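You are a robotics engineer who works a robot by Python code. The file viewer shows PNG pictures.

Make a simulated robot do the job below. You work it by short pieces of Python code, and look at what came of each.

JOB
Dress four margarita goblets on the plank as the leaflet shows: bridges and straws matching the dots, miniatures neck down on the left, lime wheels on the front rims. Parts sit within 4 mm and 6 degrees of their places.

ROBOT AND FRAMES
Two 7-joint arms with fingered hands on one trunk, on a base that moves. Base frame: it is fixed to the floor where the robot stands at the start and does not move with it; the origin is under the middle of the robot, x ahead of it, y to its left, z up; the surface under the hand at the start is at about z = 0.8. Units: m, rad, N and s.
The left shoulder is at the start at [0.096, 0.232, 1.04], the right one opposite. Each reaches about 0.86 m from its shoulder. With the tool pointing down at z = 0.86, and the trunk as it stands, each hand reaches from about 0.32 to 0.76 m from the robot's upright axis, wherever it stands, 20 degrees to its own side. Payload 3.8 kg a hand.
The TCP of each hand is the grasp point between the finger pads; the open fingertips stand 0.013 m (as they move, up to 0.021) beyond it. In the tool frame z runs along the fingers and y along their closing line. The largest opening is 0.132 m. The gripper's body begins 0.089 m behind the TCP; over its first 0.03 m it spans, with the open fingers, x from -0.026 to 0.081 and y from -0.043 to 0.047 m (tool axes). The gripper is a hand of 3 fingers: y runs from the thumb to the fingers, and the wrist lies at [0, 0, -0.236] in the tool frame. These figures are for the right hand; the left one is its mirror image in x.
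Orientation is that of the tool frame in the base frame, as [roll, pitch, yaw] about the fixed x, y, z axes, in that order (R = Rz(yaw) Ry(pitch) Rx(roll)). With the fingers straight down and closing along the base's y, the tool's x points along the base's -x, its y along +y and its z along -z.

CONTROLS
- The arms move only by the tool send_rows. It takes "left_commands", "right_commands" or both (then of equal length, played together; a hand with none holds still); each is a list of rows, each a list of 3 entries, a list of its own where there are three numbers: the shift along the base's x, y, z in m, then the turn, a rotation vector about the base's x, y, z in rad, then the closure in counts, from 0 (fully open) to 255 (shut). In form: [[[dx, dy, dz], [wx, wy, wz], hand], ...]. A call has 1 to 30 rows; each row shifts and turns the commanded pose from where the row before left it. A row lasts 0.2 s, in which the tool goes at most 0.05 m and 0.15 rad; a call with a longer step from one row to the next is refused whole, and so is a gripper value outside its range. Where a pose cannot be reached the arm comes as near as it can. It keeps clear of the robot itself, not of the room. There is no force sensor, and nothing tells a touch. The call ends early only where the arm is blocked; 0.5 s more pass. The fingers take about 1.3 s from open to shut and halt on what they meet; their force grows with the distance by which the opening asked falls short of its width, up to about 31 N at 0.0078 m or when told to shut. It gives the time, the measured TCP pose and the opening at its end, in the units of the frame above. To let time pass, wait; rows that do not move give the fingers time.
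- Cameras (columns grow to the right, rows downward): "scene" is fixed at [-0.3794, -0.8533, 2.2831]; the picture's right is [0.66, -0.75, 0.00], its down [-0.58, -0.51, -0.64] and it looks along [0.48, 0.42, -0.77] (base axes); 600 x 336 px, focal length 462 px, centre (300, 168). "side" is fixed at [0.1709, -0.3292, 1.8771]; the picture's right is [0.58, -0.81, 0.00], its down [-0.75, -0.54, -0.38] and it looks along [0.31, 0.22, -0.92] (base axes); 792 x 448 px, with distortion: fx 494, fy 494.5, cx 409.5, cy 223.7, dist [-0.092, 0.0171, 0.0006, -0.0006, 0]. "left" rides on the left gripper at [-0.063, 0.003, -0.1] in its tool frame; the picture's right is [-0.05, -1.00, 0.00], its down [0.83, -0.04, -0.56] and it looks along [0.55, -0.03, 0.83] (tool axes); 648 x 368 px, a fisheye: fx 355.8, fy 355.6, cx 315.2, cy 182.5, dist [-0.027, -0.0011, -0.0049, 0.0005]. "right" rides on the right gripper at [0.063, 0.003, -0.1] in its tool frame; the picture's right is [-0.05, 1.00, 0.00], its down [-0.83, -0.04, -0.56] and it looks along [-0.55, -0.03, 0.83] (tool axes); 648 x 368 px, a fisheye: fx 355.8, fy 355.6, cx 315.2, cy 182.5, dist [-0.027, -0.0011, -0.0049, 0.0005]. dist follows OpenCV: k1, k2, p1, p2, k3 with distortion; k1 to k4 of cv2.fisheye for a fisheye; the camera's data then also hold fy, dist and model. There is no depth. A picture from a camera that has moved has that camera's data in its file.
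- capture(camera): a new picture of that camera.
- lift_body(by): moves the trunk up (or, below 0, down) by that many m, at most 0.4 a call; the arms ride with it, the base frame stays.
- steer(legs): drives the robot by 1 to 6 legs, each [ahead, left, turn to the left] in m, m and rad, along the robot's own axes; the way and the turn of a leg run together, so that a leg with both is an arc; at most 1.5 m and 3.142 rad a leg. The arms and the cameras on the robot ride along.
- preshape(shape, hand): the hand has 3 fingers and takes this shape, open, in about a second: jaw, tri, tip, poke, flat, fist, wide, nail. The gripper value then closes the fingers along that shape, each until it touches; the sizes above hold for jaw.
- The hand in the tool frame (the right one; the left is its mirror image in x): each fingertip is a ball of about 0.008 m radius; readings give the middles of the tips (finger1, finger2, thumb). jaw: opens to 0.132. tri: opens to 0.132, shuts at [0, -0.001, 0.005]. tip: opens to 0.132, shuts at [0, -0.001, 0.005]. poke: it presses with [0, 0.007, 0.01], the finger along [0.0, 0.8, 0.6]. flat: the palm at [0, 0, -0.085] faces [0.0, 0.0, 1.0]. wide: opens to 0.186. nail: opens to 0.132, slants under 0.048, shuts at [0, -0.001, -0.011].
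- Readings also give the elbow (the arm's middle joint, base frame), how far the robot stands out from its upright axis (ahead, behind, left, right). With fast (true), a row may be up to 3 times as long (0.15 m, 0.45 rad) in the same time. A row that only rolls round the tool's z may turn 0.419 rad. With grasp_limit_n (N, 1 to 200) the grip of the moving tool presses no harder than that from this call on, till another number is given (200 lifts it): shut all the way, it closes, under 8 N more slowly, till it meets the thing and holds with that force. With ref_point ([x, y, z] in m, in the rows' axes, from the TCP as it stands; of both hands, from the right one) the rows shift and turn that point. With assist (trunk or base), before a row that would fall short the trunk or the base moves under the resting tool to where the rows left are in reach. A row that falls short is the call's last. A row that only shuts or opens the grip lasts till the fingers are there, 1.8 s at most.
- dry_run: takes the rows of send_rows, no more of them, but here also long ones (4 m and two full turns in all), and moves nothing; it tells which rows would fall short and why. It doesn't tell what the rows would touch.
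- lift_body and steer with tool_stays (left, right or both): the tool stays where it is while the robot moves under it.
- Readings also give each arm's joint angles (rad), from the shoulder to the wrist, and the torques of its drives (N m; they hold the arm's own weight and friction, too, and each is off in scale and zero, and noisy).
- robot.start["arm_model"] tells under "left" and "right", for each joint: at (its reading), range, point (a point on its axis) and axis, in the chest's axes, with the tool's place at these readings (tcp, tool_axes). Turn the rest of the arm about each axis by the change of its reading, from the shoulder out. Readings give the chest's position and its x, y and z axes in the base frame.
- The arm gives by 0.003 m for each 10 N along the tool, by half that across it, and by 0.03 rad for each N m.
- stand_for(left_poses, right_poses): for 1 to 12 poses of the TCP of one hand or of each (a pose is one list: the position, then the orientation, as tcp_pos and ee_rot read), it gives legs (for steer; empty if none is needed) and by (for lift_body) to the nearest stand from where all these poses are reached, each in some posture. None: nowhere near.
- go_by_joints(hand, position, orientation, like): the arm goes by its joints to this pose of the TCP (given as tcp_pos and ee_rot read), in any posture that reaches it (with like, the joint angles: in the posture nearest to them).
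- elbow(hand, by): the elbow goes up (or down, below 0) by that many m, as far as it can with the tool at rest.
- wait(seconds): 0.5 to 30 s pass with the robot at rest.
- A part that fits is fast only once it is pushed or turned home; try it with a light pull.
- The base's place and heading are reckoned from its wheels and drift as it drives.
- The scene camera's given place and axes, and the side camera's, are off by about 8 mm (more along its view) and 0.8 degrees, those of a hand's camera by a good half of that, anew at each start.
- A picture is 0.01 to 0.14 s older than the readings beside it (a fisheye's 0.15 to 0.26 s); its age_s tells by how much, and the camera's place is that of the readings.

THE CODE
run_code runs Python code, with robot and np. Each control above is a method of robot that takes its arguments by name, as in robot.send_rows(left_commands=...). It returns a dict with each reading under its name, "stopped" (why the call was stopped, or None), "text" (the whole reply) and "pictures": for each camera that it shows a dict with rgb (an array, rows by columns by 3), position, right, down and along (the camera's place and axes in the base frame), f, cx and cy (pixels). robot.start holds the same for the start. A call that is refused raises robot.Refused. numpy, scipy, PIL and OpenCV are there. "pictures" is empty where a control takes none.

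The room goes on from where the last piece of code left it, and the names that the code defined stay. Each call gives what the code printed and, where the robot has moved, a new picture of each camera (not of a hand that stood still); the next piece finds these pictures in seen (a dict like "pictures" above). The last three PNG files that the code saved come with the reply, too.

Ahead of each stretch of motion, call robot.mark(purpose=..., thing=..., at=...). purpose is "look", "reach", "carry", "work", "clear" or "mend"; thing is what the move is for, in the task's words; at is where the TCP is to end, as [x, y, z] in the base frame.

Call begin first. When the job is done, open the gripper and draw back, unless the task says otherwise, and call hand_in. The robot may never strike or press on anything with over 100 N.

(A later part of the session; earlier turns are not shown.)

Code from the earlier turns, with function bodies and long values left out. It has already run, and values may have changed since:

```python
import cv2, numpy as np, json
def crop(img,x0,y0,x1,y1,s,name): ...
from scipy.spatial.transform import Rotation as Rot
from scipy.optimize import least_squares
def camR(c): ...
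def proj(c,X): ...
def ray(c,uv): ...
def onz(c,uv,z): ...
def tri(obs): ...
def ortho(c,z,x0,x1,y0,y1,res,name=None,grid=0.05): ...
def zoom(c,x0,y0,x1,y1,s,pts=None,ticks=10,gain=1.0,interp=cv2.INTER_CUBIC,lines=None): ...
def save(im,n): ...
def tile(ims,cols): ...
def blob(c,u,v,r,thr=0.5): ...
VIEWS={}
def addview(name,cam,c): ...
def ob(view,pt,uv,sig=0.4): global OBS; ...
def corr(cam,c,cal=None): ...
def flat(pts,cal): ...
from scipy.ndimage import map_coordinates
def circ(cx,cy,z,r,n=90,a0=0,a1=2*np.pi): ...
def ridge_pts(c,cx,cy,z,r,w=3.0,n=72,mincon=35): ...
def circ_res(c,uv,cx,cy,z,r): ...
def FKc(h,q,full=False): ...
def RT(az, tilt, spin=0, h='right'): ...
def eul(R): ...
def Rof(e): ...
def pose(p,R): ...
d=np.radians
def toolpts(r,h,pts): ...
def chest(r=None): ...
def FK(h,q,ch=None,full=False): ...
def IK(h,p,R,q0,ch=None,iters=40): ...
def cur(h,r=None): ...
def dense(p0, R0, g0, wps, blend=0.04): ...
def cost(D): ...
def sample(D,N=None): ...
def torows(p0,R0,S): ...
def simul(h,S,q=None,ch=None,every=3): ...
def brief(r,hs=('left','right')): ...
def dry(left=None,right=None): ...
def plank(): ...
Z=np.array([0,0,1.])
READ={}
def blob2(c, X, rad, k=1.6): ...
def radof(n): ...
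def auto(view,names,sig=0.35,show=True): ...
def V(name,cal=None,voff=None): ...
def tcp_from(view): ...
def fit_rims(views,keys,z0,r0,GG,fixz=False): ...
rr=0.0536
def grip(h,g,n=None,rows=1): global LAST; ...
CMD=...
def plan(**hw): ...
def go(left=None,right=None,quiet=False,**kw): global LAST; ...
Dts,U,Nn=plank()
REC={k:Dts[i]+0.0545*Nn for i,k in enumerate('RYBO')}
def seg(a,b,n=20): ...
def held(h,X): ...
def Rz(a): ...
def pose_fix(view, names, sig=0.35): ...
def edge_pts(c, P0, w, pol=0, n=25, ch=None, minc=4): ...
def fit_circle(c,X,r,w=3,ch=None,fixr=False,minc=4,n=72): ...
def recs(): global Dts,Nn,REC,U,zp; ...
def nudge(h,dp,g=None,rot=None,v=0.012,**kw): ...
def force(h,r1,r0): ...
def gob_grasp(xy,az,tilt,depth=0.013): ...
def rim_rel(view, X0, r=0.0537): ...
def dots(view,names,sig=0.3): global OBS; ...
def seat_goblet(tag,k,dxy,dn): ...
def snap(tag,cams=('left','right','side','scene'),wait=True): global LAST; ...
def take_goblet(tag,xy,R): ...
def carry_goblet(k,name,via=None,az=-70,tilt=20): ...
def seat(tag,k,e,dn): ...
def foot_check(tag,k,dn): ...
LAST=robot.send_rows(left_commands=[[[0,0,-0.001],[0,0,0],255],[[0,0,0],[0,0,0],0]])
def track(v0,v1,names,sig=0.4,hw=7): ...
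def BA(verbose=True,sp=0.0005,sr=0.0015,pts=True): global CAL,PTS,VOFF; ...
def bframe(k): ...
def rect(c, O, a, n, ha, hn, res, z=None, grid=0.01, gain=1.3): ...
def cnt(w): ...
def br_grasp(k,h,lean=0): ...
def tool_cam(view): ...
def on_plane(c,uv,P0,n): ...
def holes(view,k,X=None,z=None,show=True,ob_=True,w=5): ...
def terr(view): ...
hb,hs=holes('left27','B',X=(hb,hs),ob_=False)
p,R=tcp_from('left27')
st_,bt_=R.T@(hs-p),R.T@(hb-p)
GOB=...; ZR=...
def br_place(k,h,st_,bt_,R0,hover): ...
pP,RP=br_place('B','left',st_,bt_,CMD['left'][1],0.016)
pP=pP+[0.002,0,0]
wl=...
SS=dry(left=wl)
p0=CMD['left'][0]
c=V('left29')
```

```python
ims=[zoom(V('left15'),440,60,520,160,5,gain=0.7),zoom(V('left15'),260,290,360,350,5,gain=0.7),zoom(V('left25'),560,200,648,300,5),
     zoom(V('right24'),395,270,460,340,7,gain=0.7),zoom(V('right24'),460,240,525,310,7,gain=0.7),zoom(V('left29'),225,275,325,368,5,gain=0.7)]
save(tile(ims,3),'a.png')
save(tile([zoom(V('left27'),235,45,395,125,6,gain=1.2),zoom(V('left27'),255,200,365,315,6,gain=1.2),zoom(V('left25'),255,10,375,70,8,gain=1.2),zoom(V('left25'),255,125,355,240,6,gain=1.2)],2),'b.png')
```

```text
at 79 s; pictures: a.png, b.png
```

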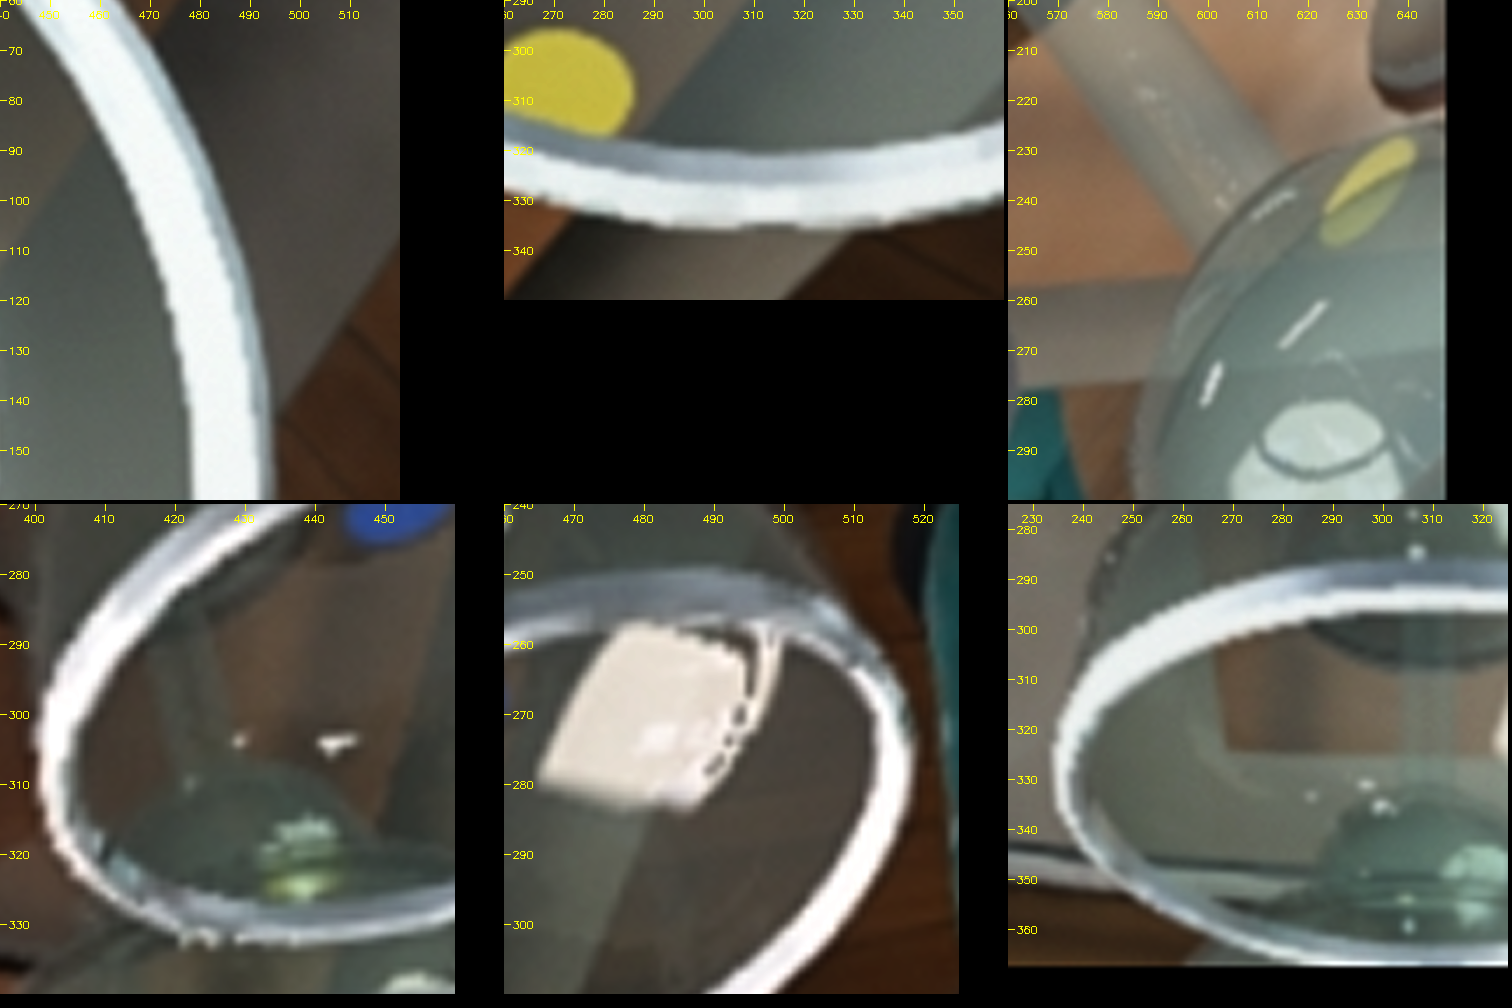

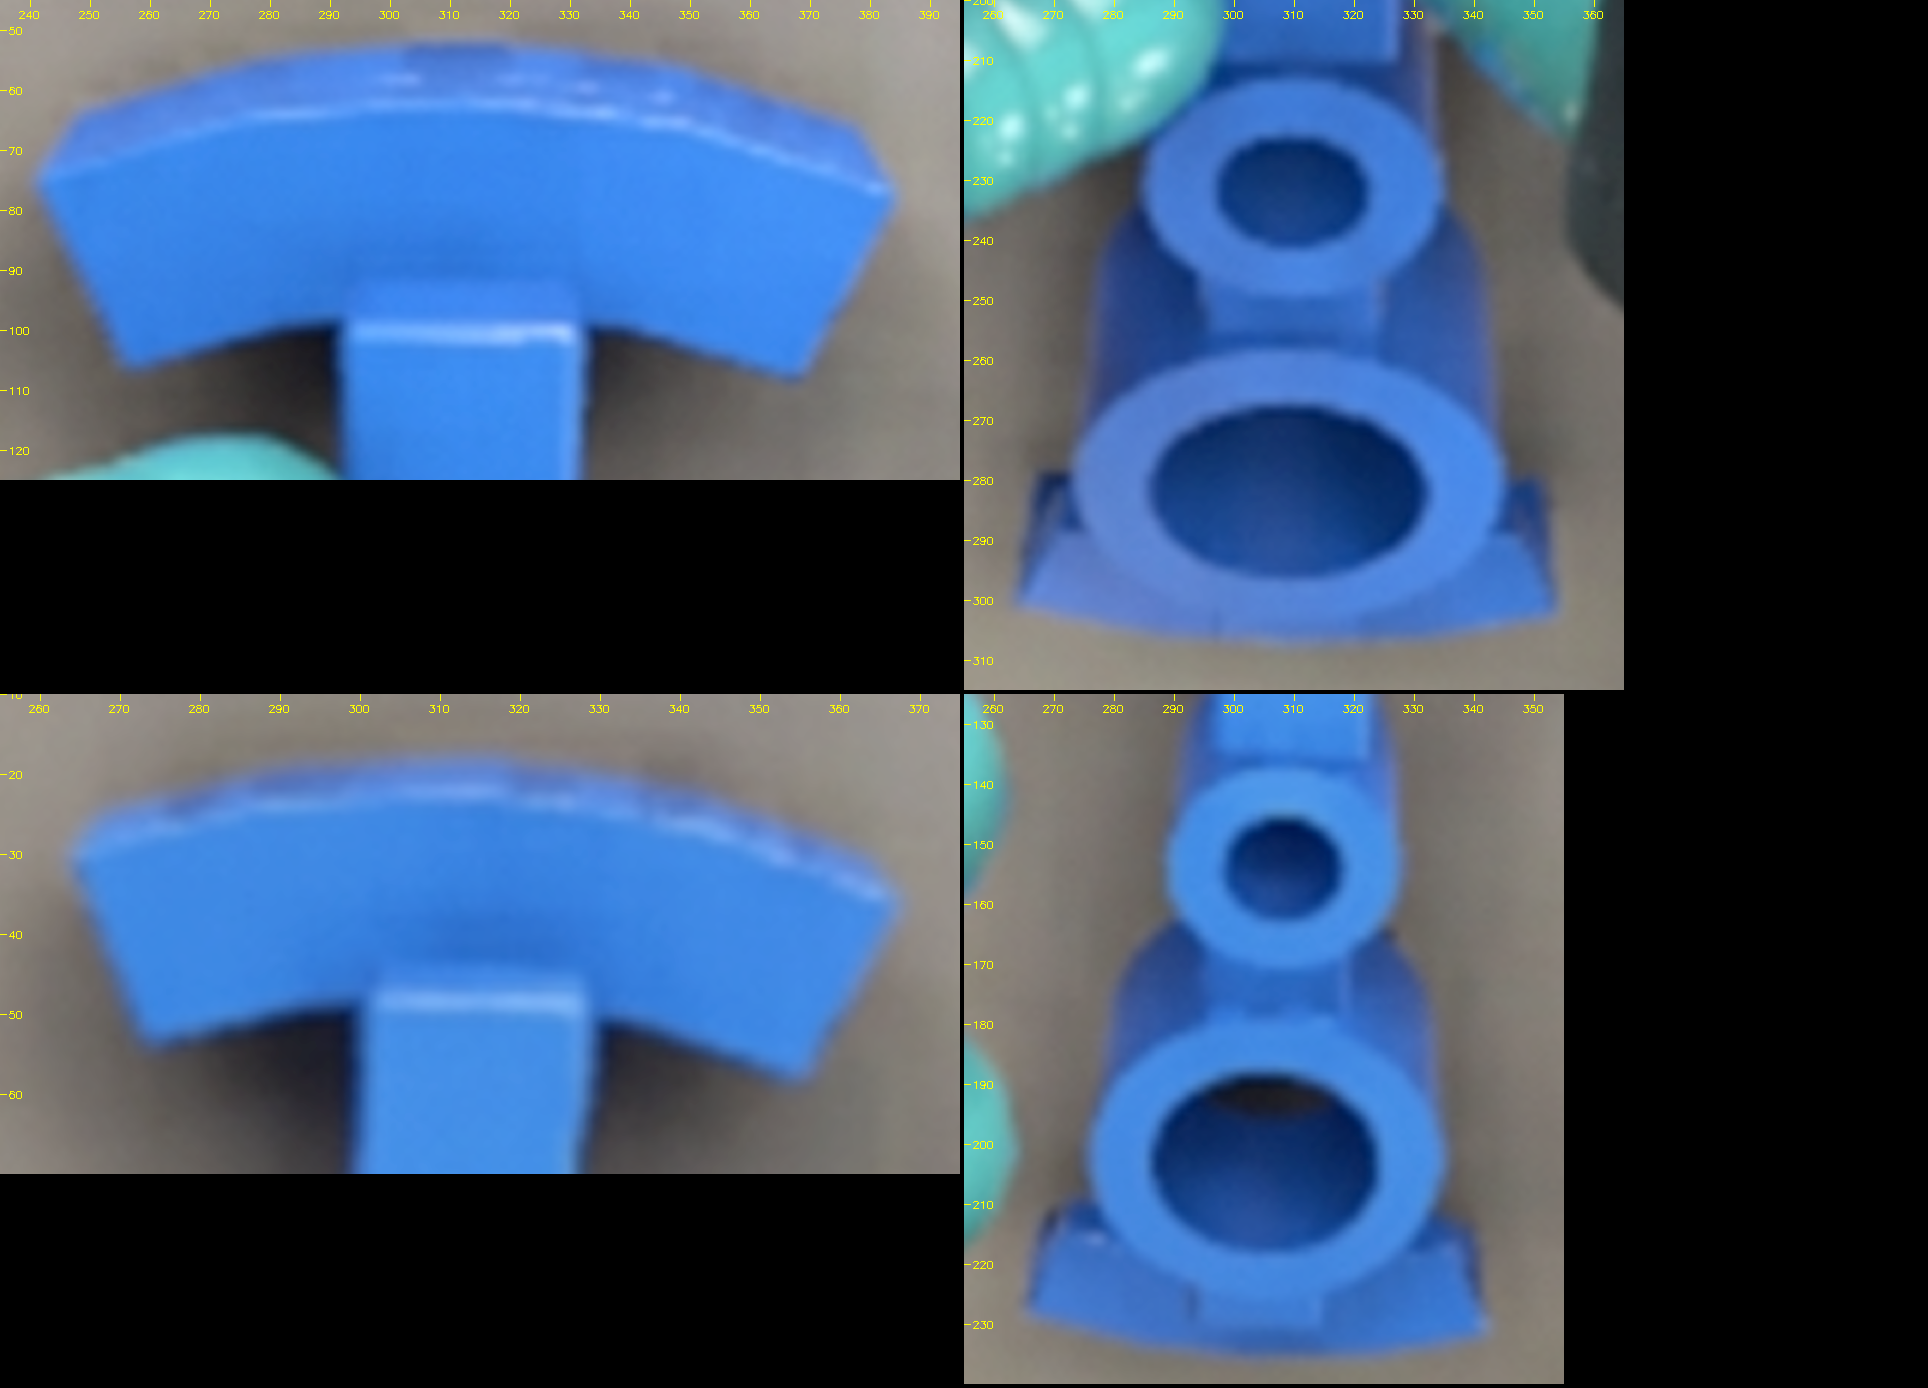

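```python
def bpts(s):
    db,Ro,Ri,al,hc,hs_=s; c_,n_=np.cos(al),np.sin(al)
    # bridge frame: x toward big socket, y = z cross x, z up
    return dict(S=[0,0,0],B=[db,0,0],
      nOL=[-Ro*c_,-Ro*n_,-hc],nOR=[-Ro*c_,Ro*n_,-hc],nIL=[-Ri*c_,-Ri*n_,-hc],nIR=[-Ri*c_,Ri*n_,-hc],nBL=[-Ro*c_,-Ro*n_,-hs_],nBR=[-Ro*c_,Ro*n_,-hs_],
      fOL=[Ro*c_,-Ro*n_,-hc],fOR=[Ro*c_,Ro*n_,-hc],fIL=[Ri*c_,-Ri*n_,-hc],fIR=[Ri*c_,Ri*n_,-hc])
MP={'left27':dict(nOL=(241.5,75),nOR=(384,77.5),nIL=(256,107),nIR=(368.5,108.5),nBL=(247.5,65),nBR=(378,66.5),fOL=(264,300.5),fOR=(354,302),fIL=(271,288),fIR=(347,289),S=(309.7,232),B=(309.3,282)),
    'left25':dict(nOL=(263.8,31),nOR=(367.5,36.5),nIL=(273,54.3),nIR=(355.5,58.5),nBL=(266,26),nBR=(364.5,32),fOL=(265.5,227.5),fOR=(342.5,231),fIL=(271,215),fIR=(337.5,216),S=(308.3,154.2),B=(305.3,203.2))}
def f(x):
    s=x[:6]; Pm=bpts(s); r=[]
    for i,(v,dd) in enumerate(MP.items()):
        t=x[6+4*i:10+4*i]; c=corr(*VIEWS[v]); X=np.array([Pm[k] for k in dd])@Rz(t[3]).T+t[:3]
        r.append((proj(c,X)-np.array(list(dd.values()))).ravel())
    return np.r_[np.concatenate(r),(s[0]-0.0289)/0.0002,(x[8]-x[12])/0.001]
s=least_squares(f,np.r_[0.029,0.0587,0.0475,d(21),0.0085,0.018,[0.4115,0.27,0.826,d(169)]*2],x_scale=0.001); print(s.x,np.degrees(s.x[3]),np.round(s.fun,1))
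print('sd',np.sqrt(np.diag(np.linalg.inv(s.jac.T@s.jac)))*0.5)
# rim band
def band_edges(c,X,ri,ro,h,n=90,w=3.0,minc=8):
    g=cv2.GaussianBlur(c['rgb'].astype(np.float32).min(2),(0,0),0.5); a=np.linspace(0,2*np.pi,n,endpoint=False); out=[]
    ctr=proj(c,np.array(X,float)); P_=lambda r,z:proj(c,np.stack([X[0]+r*np.cos(a),X[1]+r*np.sin(a),np.full(n,z)],-1))
    for r,sg in((ro,1),(ri,-1)):
        T,B=P_(r,X[2]),P_(r,X[2]-h); t=np.roll(T,-1,0)-np.roll(T,1,0); nn=np.stack([t[:,1],-t[:,0]],1); nn/=np.linalg.norm(nn,axis=1,keepdims=True); nn*=np.sign(((T-ctr)*nn).sum(1))[:,None]*sg
        bot=((B-T)*nn).sum(1)>0; Q=np.where(bot[:,None],B,T); s=np.linspace(-w,w,25)
        for i in range(n):
            q=Q[i]+s[:,None]*nn[i]
            if q.min()<1 or q[:,0].max()>g.shape[1]-2 or q[:,1].max()>g.shape[0]-2: continue
            v=map_coordinates(g,[q[:,1],q[:,0]],order=1); gm=-np.gradient(v,s); j=np.argmax(gm)
            if gm[j]<minc or j in(0,24) or v.max()<110: continue
            ww=np.clip(gm-0.6*gm[j],0,None)*(np.abs(s-s[j])<1.6); out.append([*(Q[i]+nn[i]*(ww@s)/ww.sum()),sg>0,bot[i]])
    return np.array(out).reshape(-1,4)
def band_res(c,E,X,ri,ro,h):
    r=np.zeros(len(E))
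    for o in(0,1):
        for b in(0,1):
            m=(E[:,2]==o)&(E[:,3]==b)
            if m.any(): r[m]=circ_res(c,E[m,:2],X[0],X[1],X[2]-h*b,ro if o else ri)
    return r
vs=[('left16',[0.6694,0.0577,0.967]),('left21',[0.7102,0.1777,0.967]),('left2',[0.5336,0.0698,0.968]),('left16g',[0.6685,0.0588,0.967]),('right24',[*GOB['O'],0.981]),('left29',[0.332,-0.137,0.981]),('left29',[*GOB['Y'],0.981])]
x=np.r_[0.052,0.0555,0.005,np.concatenate([v[1] for v in vs])]
for it in range(4):
    Es=[band_edges(corr(*VIEWS[v]),x[3+3*i:6+3*i],*x[:3],w=5 if it<2 else 2.5) for i,(v,_) in enumerate(vs)]
    s2=least_squares(lambda y:np.concatenate([band_res(corr(*VIEWS[v]),Es[i],y[3+3*i:6+3*i],*y[:3]) for i,(v,_) in enumerate(vs)]+[[(y[5+3*i]-y[5+3*j])/0.0005*3 for i,j in((0,1),(0,2),(0,3),(4,5),(5,6))],[(y[17]-y[5]-0.013)/0.0002]]),x,loss='cauchy',f_scale=0.4,x_scale=0.001); x=s2.x
print(x[:3],x[3:].reshape(-1,3),[len(e) for e in Es],np.median(np.abs(s2.fun)))
```

```text
[0.0289 0.0607 0.049  0.3841 0.0095 0.0221 0.41   0.2701 0.8248 2.9845 0.4114 0.2696 0.8252 2.9526] 22.00975764686313 [-0.8  0.2  0.5  0.3 -0.2 -0.6 -0.3 -0.1  0.2 -0.1  0.2  0.8 -0.2 -0.   0.4  0.1 -0.1 -0.5  0.5 -0.1  0.1  0.1 -0.1 -0.  -0.3 -0.5 -0.1  0.  -0.2
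 -0.2 -0.3  0.2  1.1  0.2 -0.7 -0.2 -0.2  0.2 -0.1  0.5  1.4 -1.1 -0.7  1.1  0.   0.2  0.2 -0.3  0.1 -0.3]
sd [0.0001 0.0005 0.0004 0.001  0.0003 0.0006 0.0008 0.0001 0.0008 0.0012 0.0007 0.0001 0.0011 0.0015]
[0.0504 0.054  0.0046] [[ 0.669   0.0565  0.968 ]
 [ 0.7106  0.1772  0.9683]
 [ 0.5338  0.0696  0.968 ]
 [ 0.6678  0.0579  0.9664]
 [ 0.307  -0.28    0.9856]
 [ 0.3319 -0.1385  0.9847]
 [ 0.3592 -0.0055  0.9848]] [173, 177, 147, 128, 168, 77, 150] 0.2676555121123761
at 79 s; pictures: none, as the robot has not moved
```

```python
BS=s.x[:6].copy(); RI,RO,HB=0.0518,0.0554,0.0047
def rim_fit(c,X0,fixz=None,n=120):
    x=np.array(X0,float)
    for it in range(4):
        E=band_edges(c,x,RI,RO,HB,n=n,w=6 if it<2 else 2.5)
        s=least_squares(lambda y:np.r_[band_res(c,E,y,RI,RO,HB),0 if fixz is None else (y[2]-fixz)*1e4],x,loss='cauchy',f_scale=0.4,x_scale=0.001); x=s.x
    return x,len(E),np.median(np.abs(s.fun))
def br_edges():
    db,Ro,Ri,al,hc,hs_=BS; L=[]
    def arc(cx,r,z,a0,a1,n): a=np.linspace(a0,a1,n); return np.stack([cx+r*np.cos(a),r*np.sin(a),np.full(n,z)],-1)
    Pm={k:np.array(v) for k,v in bpts(BS).items()}
    L+=[arc(0,0.00467,0,0,2*np.pi,25),arc(db,0.0097,0,0,2*np.pi,37)]
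    L+=[arc(0,Ro,-hs_,np.pi-al*.92,np.pi+al*.92,15),arc(0,Ro,-hc,-al*.92,-al*.35,7),arc(0,Ro,-hc,al*.35,al*.92,7)]
    L+=[arc(0,Ri,-hc,np.pi-al*.92,np.pi-al*.5,6),arc(0,Ri,-hc,np.pi+al*.5,np.pi+al*.92,6)]
    for a,b in[('nOL','nIL'),('nOR','nIR')]: L.append(np.linspace(Pm[a],Pm[b],10)[1:-1])
    return L
def br_fit(c,t,R,prior=(0.01,0.2),ws=(5,3,2)):
    L=br_edges(); img=cv2.GaussianBlur(c['rgb'].astype(np.float32),(0,0),0.6); t0,R0=np.array(t,float),R; x=np.zeros(6)
    T=lambda x,Q:Q@(Rot.from_rotvec(x[3:]).as_matrix()@R0).T+t0+x[:3]
    for w in ws:
        Q=[];Nn_=[];UV=[]
        for l in L:
            P_=proj(c,T(x,l)); tt=np.gradient(P_,axis=0); nn=np.stack([tt[:,1],-tt[:,0]],1); nn/=np.linalg.norm(nn,axis=1,keepdims=True); s=np.linspace(-w,w,25)
            for i in range(len(l)):
                q=P_[i]+s[:,None]*nn[i]
                if q.min()<1 or q[:,0].max()>img.shape[1]-2 or q[:,1].max()>img.shape[0]-2: continue
                v=np.stack([map_coordinates(img[...,k],[q[:,1],q[:,0]],order=1) for k in range(3)],1); gm=np.linalg.norm(np.gradient(v,s,axis=0),axis=1); j=np.argmax(gm)
                if gm[j]<8 or j in(0,24): continue
                ww=np.clip(gm-0.6*gm[j],0,None)*(np.abs(s-s[j])<1.6); Q.append(l[i]); Nn_.append(nn[i]); UV.append(P_[i]+nn[i]*(ww@s)/ww.sum())
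        Q,Nn_,UV=map(np.array,(Q,Nn_,UV))
        s_=least_squares(lambda y:np.r_[((proj(c,T(y,Q))-UV)*Nn_).sum(1),y[:3]/prior[0],y[3:]/prior[1]],x,loss='cauchy',f_scale=0.5,x_scale=0.001); x=s_.x
    return t0+x[:3],Rot.from_rotvec(x[3:]).as_matrix()@R0,len(Q),np.median(np.abs(s_.fun[:-6]))
def br_lines(c,t,R): return [proj(c,l@R.T+t) for l in br_edges()]
def ypr(R): return np.round(np.degrees(Rot.from_matrix(R).as_euler('ZYX')),1)
c=corr(*VIEWS['left29']); dd=dict(nOL=(248.5,56.5),nOR=(372.3,80),nIL=(257,86.5),nIR=(354,103.5),nBL=(254.5,47),nBR=(368.5,70.5),fOL=(231.7,257.5),fOR=(312.3,271.3),S=(284.3,202),B=(276,247))
Pm=bpts(BS); s3=least_squares(lambda x:(proj(c,np.array([Pm[k] for k in dd])@Rot.from_euler('ZYX',x[3:]).as_matrix().T+x[:3])-np.array(list(dd.values()))).ravel(),[0.34,-0.135,1.0,d(70),0,0],x_scale=0.001)
print(s3.x[:3],np.degrees(s3.x[3:]),np.round(s3.fun,1))
bt,bR,n_,md=br_fit(c,s3.x[:3],Rot.from_euler('ZYX',s3.x[3:]).as_matrix()); print(bt,ypr(bR),n_,md)
rim,n_,md=rim_fit(c,[*GOB['B'],0.9815]); print('rim',rim,n_,md,'bridge-rim',bt-rim,'plank yaw',np.degrees(np.arctan2(U[1],U[0])))
for v,yaw in(('left25',171),('left26',171),('left27',169)):
    cc=corr(*VIEWS[v]); t,R_,n_,md=br_fit(cc,[0.4115,0.27,0.825],Rz(d(yaw))); p,R=tcp_from(v); print(v,t,ypr(R_),n_,md,R.T@(t-p))
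save(zoom(c,170,20,460,330,4,ticks=20,gain=1.4,lines=br_lines(c,bt,bR)+[proj(c,circ(*rim,RO)),proj(c,circ(*rim,RI))]),'a.png')
```

```text
[ 0.3456 -0.1344  0.9965] [68.2069  4.3306  0.8731] [ 0.1  0.5  0.1  0.7 -0.3 -0.6 -0.5  0.5  0.4  0.2  0.3 -1.3 -0.4  0.6  0.2  0.2  0.2 -0.1  0.  -0.7]
[ 0.3458 -0.1345  0.997 ] [68.2  4.2  1.3] 119 0.27545868208975105
rim [ 0.3323 -0.1363  0.9811] 104 0.35848449571755675 bridge-rim [0.0135 0.0017 0.0159] plank yaw 78.48064565830308
left25 [0.4116 0.2696 0.8257] [169.    0.1  -0.1] 119 0.2623403567934281 [0.0194 0.0002 0.0496]
left26 [0.4115 0.2702 0.8247] [169.   0.   0.] 119 0.2952591519448136 [ 0.0231 -0.0012  0.0027]
left27 [0.4101 0.2701 0.8251] [170.9   0.   -0.1] 119 0.2393203251479846 [ 0.0248 -0.0015  0.0014]
at 79 s; pictures: a.png
```

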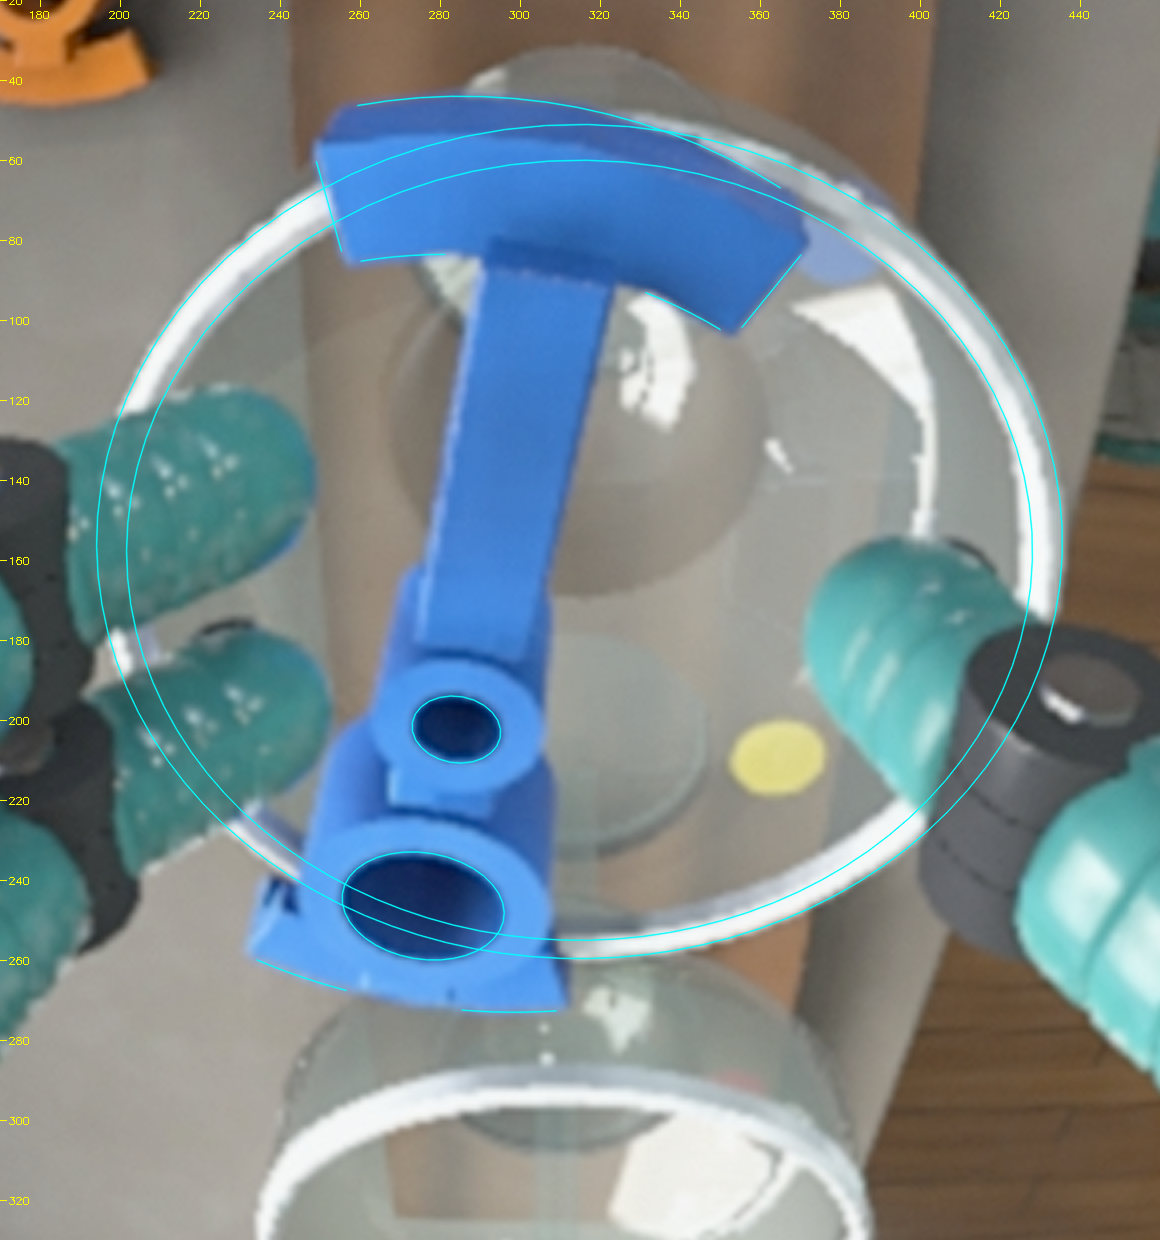

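```python
def grasp_from(t,Rb,h,a=-0.0245,depth=0.0075):
    # tool z down the bridge, camera on the long-bar side
    x=Rb[:,0] if h=='left' else -Rb[:,0]; z=-Rb[:,2]; R=np.stack([x,np.cross(z,x),z],1)
    return t+Rb@np.array([a,0,-depth])-R@np.array([0,-0.0003,0.005]),R
pG,RG=grasp_from(bt,bR,'left'); e,er=terr('left29'); print(pG,e,np.degrees(er))
pc=pG-e; Rc=Rot.from_rotvec(-er).as_matrix()@RG
robot.mark(purpose='mend',thing='blue bridge',at=[float(x) for x in pG])
go(left=[dict(p=[pc[0],pc[1],1.013],R=Rc,g=cnt(0.030),v=0.012,w=0.1,b=0.003),dict(p=pc,v=0.008)],quiet=True); snap('30',('left',))
def look_bridge(view,t,Rb,rim0=None,name='a.png',s=3):
    c=corr(*VIEWS[view]); t,Rb,n_,md=br_fit(c,t,Rb); p,R=tcp_from(view); L=br_lines(c,t,Rb); rim=None
    print(view,'bridge',t,ypr(Rb),n_,'%.2f'%md,'| in tool',R.T@(t-p),'| tips in bridge',np.round(1000*((toolpts({'x_tcp_pos':p,'x_ee_rot':eul(R)},'x',READ[view][VIEWS[view][0]+'_fingertips'])-t)@Rb),1).tolist())
    if rim0 is not None:
        rim,n_,md=rim_fit(c,rim0); print('  rim',rim,n_,'%.2f'%md,'bridge-rim mm',np.round(1000*(t-rim),1),'yaw off %.1f'%(ypr(Rb)[0]-np.degrees(np.arctan2(U[1],U[0]))))
        L+=[proj(c,circ(*rim,RO)),proj(c,circ(*rim,RI))]
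    save(zoom(c,160,10,480,350,s,ticks=20,gain=1.3,lines=L),name); return t,Rb,rim
bt,bR,rim=look_bridge('left30',bt,bR,rim); print(terr('left30'))
```

```text
[ 0.3369 -0.1575  0.9963] [-0.0006  0.0012  0.0014] [-0.0468  0.2906 -0.0657]
left rows 5 err mm [-1.2 -0.1  0.4] deg [ 0.01  0.24 -0.17]
left30 bridge [ 0.3458 -0.1349  0.9964] [68.3  4.2  1.3] 118 0.24 | in tool [ 0.0261 -0.0006 -0.003 ] | tips in bridge [[-37.5, -22.8, -7.5], [-13.5, -22.6, -8.4], [-26.2, 24.0, -6.9]]
  rim [ 0.3323 -0.1366  0.9804] 100 0.32 bridge-rim mm [13.5  1.6 16. ] yaw off -10.2
(array([-0.001 , -0.0009,  0.0003]), array([ 0.0031,  0.0048, -0.0029]))
at 81 s; pictures: scene, left, side, a.png
```

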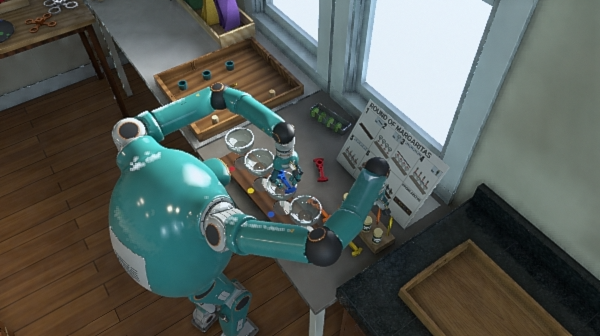

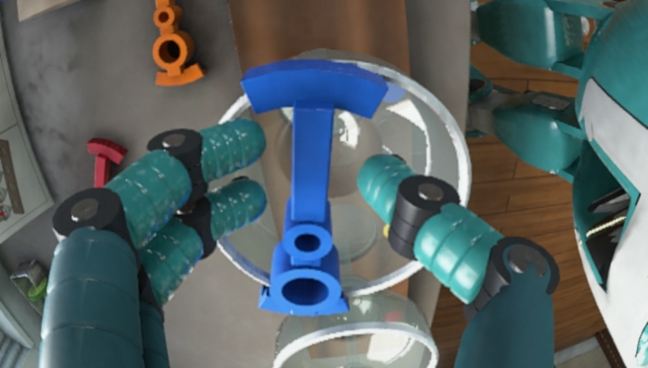

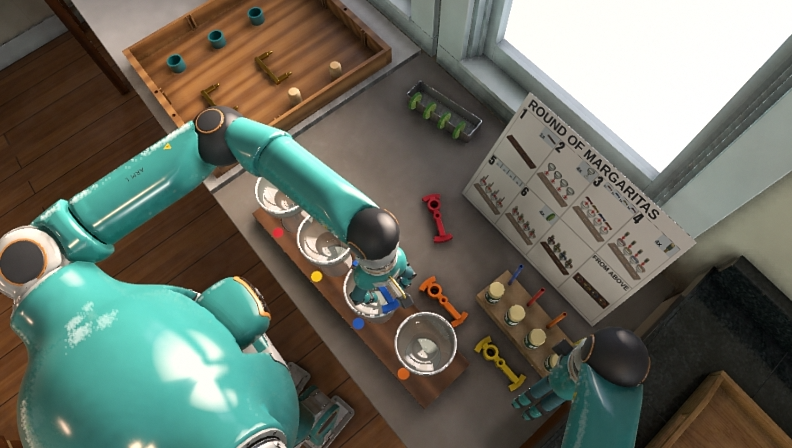

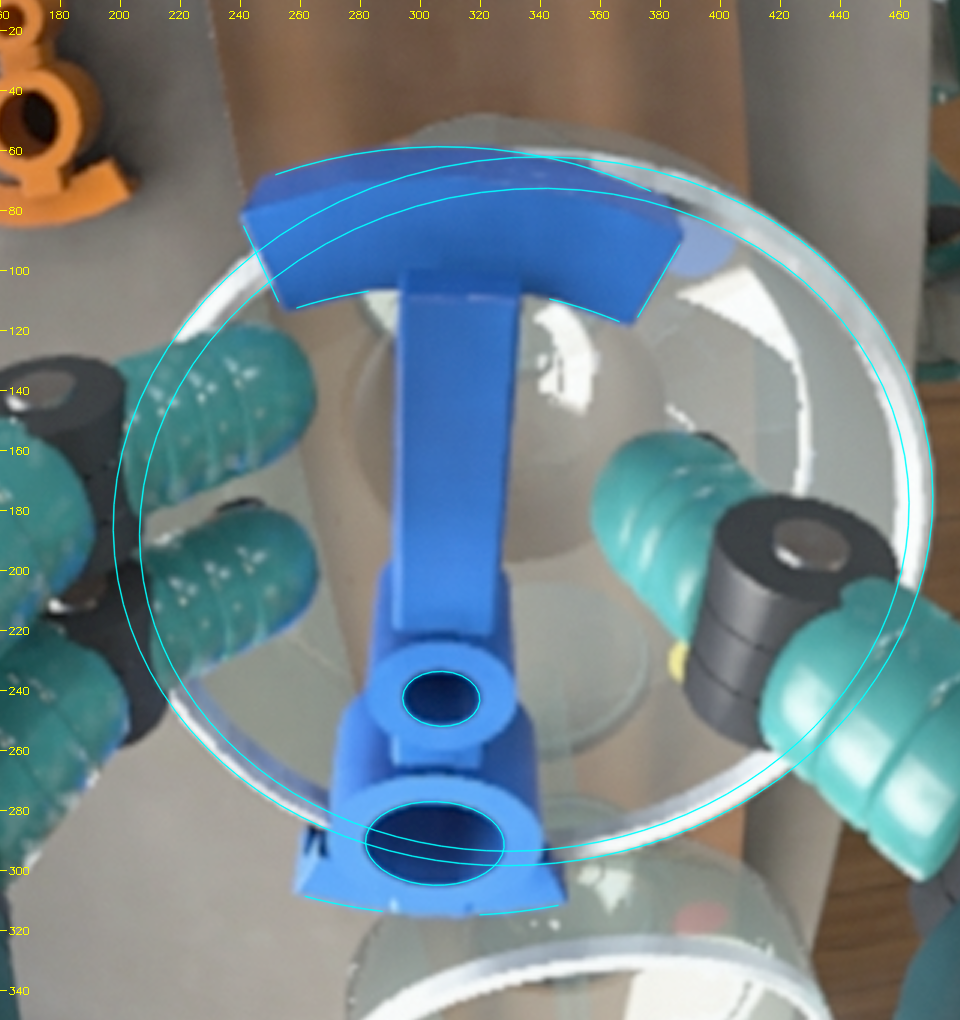

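```python
grip('left',255,6); snap('31',('left',))
print(LAST['left_opening'],LAST['left_fingertips'])
bt,bR,rim=look_bridge('left31',bt,bR,rim)
```

```text
t 82.2 stopped None chest [-0.0129, -0.0011, 1.1796] base [-0.0019, 0.0017, -0.0]
left [0.3363, -0.1586, 0.9951] [-3.122, 0.073, 1.19] open 0.0099 tips [[-0.0118, 0.0128, 0.0053], [0.0119, 0.0128, 0.0044], [-0.0004, -0.0119, 0.0039]] 
   q [1.806, 0.199, -1.211, 1.491, -1.491, 1.569, -1.864] tq [13.98, 4.35, 5.08, 0.61, 0.11, 0.04, -0.13] elb [0.344, 0.1537, 1.212]
0.0088 [[-0.0118, 0.0128, 0.0053], [0.0119, 0.0128, 0.0044], [-0.0004, -0.0119, 0.0039]]
left31 bridge [ 0.3466 -0.1354  0.9965] [68.4  4.2  3. ] 118 0.24 | in tool [ 0.026   0.0004 -0.0031] | tips in bridge [[-37.8, -12.5, -8.2], [-14.1, -12.6, -7.2], [-26.3, 12.2, -7.5]]
  rim [ 0.3322 -0.1366  0.9804] 105 0.31 bridge-rim mm [14.4  1.2 16.2] yaw off -10.1
at 83 s; pictures: scene, left, side, a.png
```

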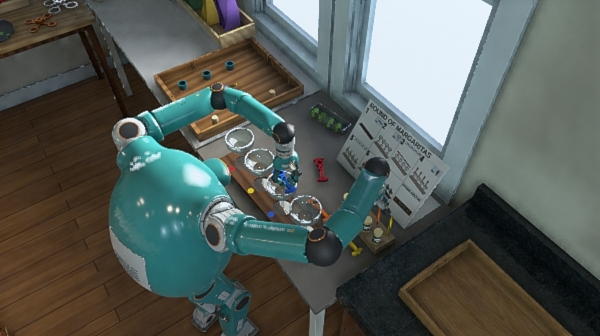

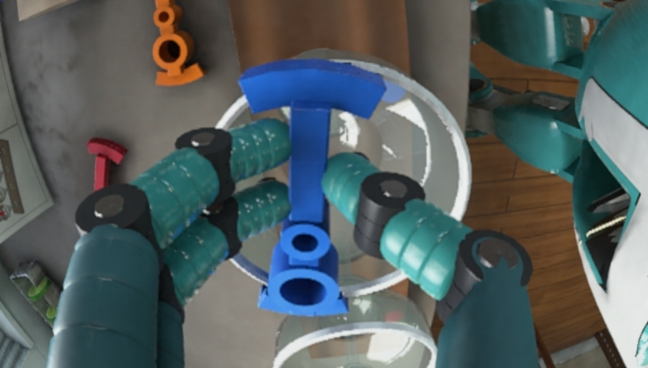

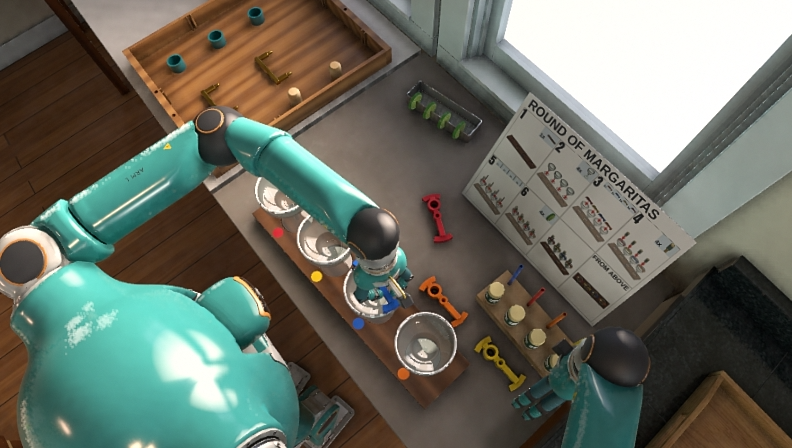

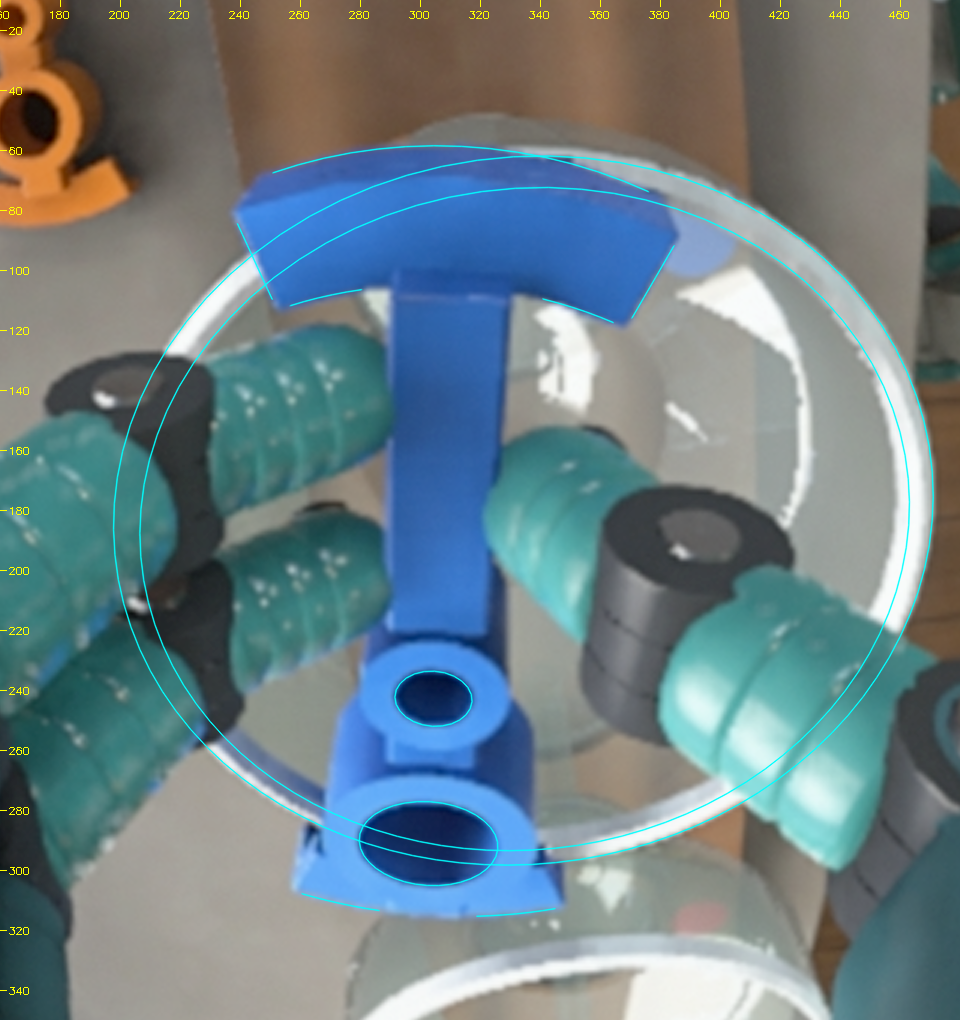

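```python
def cmd_for(view,t,Rb,t_new,Rb_new):
    # new commanded pose that takes the held part from (t,Rb), as seen in this view, to (t_new,Rb_new)
    h=VIEWS[view][0]; p,R=tcp_from(view); dR=Rb_new@Rb.T; pn=t_new+dR@(p-t)
    return CMD[h][0]+(pn-p),dR@CMD[h][1]
RU=Rz(np.arctan2(U[1],U[0]))
p1,R1=cmd_for('left31',bt,bR,bt+0.009*Z,Rz(d(70)))
p2,R2=cmd_for('left31',bt,bR,rim+0.025*Z,RU)
go(left=[dict(p=p1,R=R1,v=0.006,w=0.05,b=0.002),dict(p=p2,R=R2,v=0.008,w=0.08)],quiet=True); snap('32',('left',))
print(LAST['left_opening'])
bt,bR,rim=look_bridge('left32',rim+0.025*Z,RU,rim); print(terr('left32'))
```

```text
left rows 5 err mm [-1.4 -0.9 -0.3] deg [ 0.01  0.13 -0.04]
0.0088
left32 bridge [ 0.3326 -0.1367  1.0046] [78.4  0.7 -1.1] 117 0.28 | in tool [ 0.026   0.0003 -0.0029] | tips in bridge [[-37.8, -12.5, -8.4], [-14.1, -12.6, -7.3], [-26.3, 12.2, -7.2]]
  rim [ 0.3324 -0.1364  0.9801] 83 0.39 bridge-rim mm [ 0.2 -0.4 24.5] yaw off -0.1
(array([-0.0005, -0.001 , -0.0001]), array([-0.0028,  0.0031, -0.0015]))
at 85 s; pictures: scene, left, side, a.png
```

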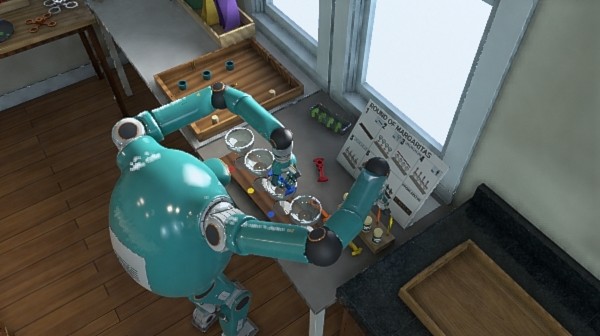

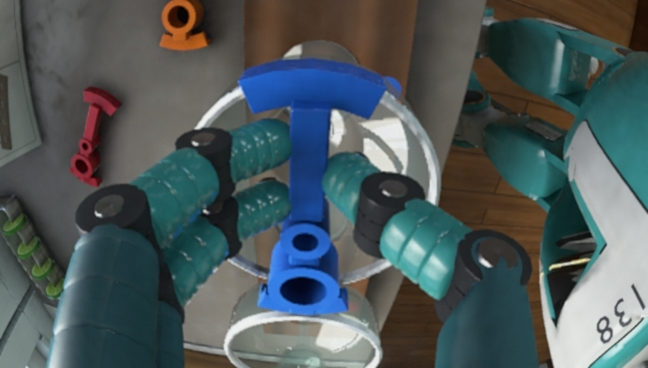

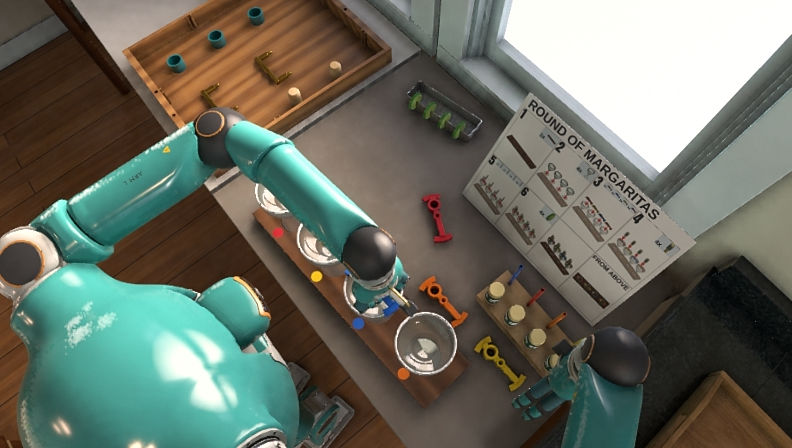

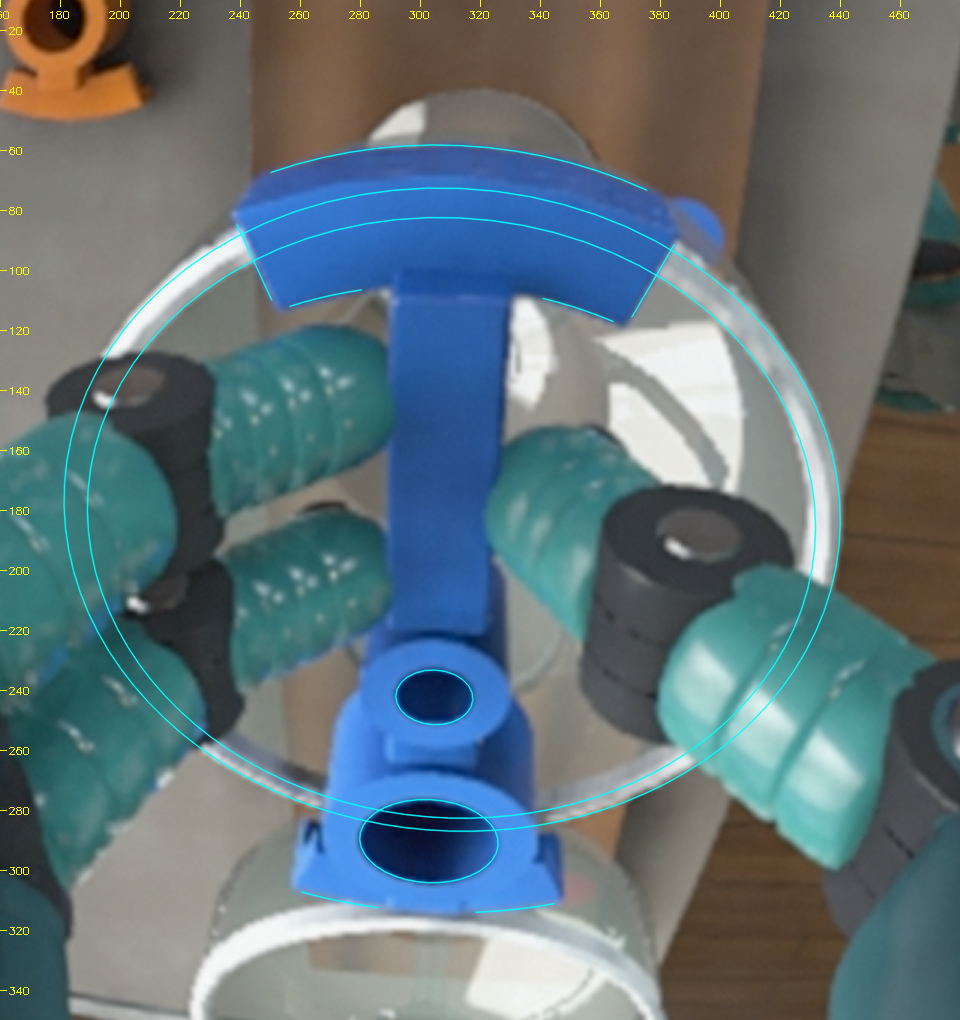

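```python
robot.mark(purpose='carry',thing='blue bridge',at=[float(x) for x in CMD['left'][0]-0.0125*Z])
rfree=LAST
p2,R2=cmd_for('left32',bt,bR,rim+0.0165*Z,RU)
go(left=[dict(p=p2,R=R2,v=0.004)],quiet=True); snap('33',('left',)); print('F',force('left',LAST,rfree))
bt,bR,rim=look_bridge('left33',rim+0.0165*Z,RU,rim); print(terr('left33'))
```

```text
left rows 3 err mm [-1.7 -0.2 -1.6] deg [-0.08  0.1  -0.03]
F [ 0.4 -0.2 -0.7]
left33 bridge [ 0.3316 -0.1364  0.9961] [78.5 -0.2 -0.2] 119 0.23 | in tool [ 0.026   0.0002 -0.0029] | tips in bridge [[-37.8, -12.5, -8.4], [-14.1, -12.6, -7.3], [-26.3, 12.1, -7.1]]
  rim [ 0.3322 -0.1378  0.9805] 73 0.50 bridge-rim mm [-0.6  1.5 15.6] yaw off 0.0
(array([-0.0012, -0.0011, -0.0006]), array([-0.0033,  0.0002, -0.0013]))
at 86 s; pictures: scene, left, side, a.png
```

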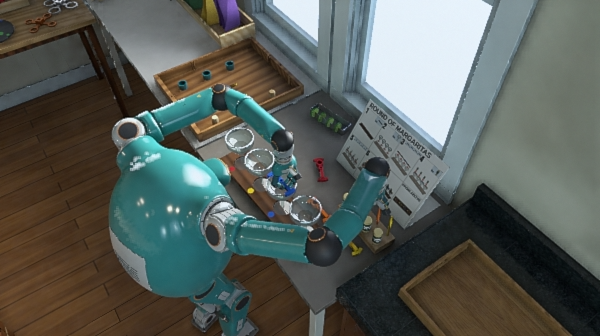

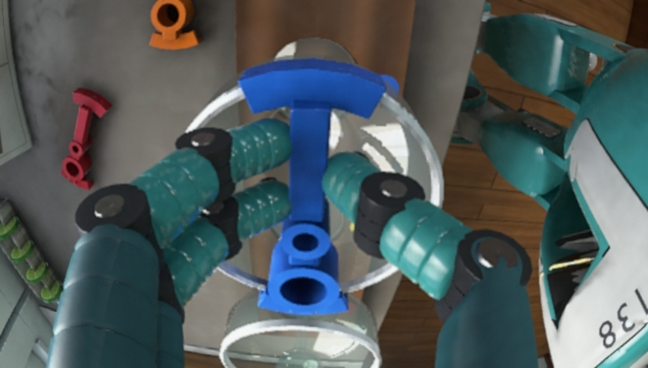

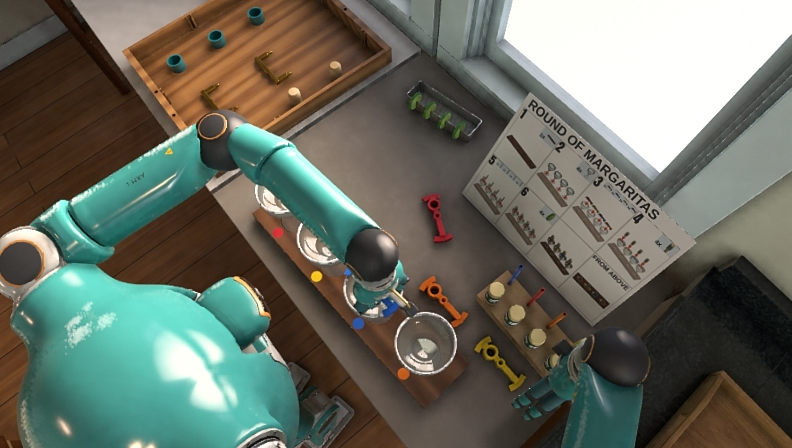

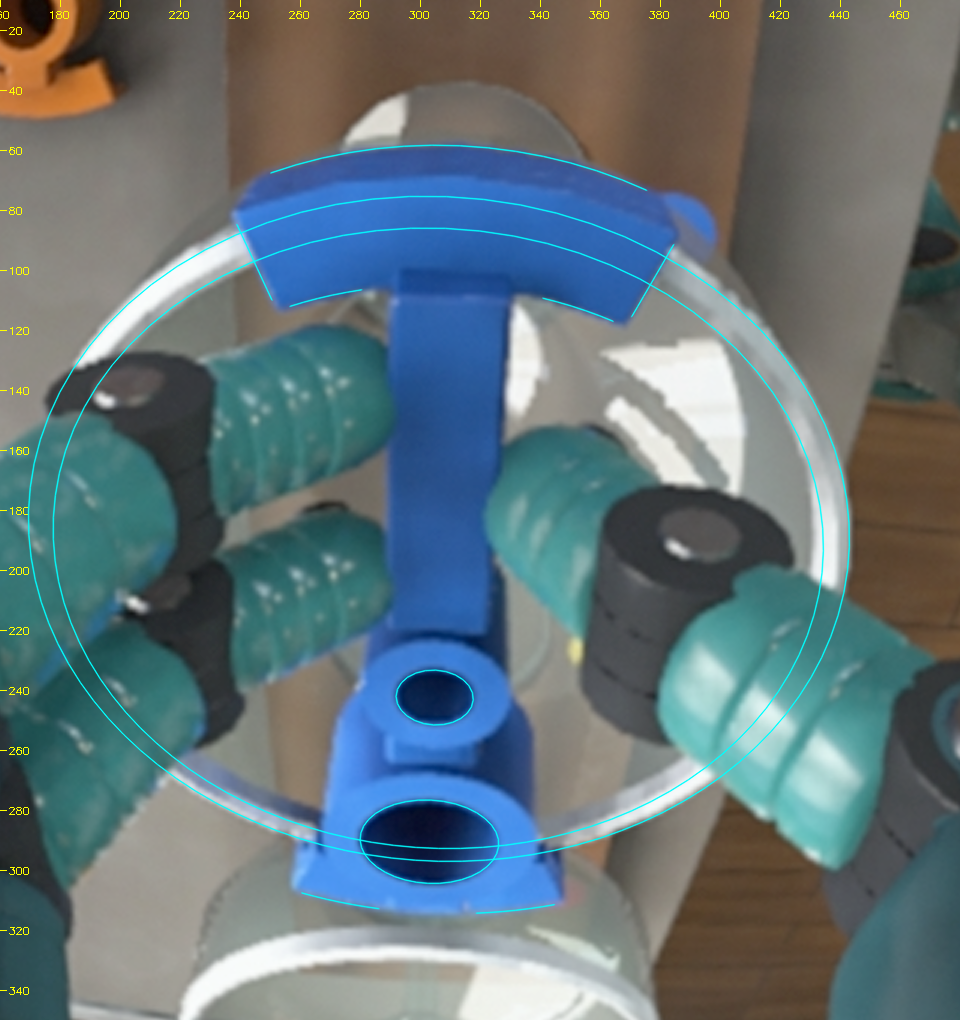

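```python
nudge('left',[0.0003,-0.0005,-0.0052],v=0.003,quiet=True); snap('34',('left',)); print('F',force('left',LAST,rfree))
bt,bR,rim=look_bridge('left34',bt-0.004*Z,RU,rim); print(terr('left34'))
```

```text
left rows 3 err mm [-3.4  0.   0.9] deg [-0.2   0.12 -0.03]
F [ 0.5 -0.3  2.8]
left34 bridge [ 0.3311 -0.1358  0.9926] [78.6 -0.1 -0.2] 119 0.25 | in tool [ 0.026   0.0001 -0.0035] | tips in bridge [[-37.8, -12.6, -8.9], [-14.1, -12.7, -7.9], [-26.3, 12.1, -7.7]]
  rim [ 0.3323 -0.1365  0.98  ] 85 0.42 bridge-rim mm [-1.1  0.7 12.6] yaw off 0.1
(array([-0.0019,  0.    ,  0.0005]), array([-0.0034,  0.0013, -0.0005]))
at 87 s; pictures: scene, left, side, a.png
```

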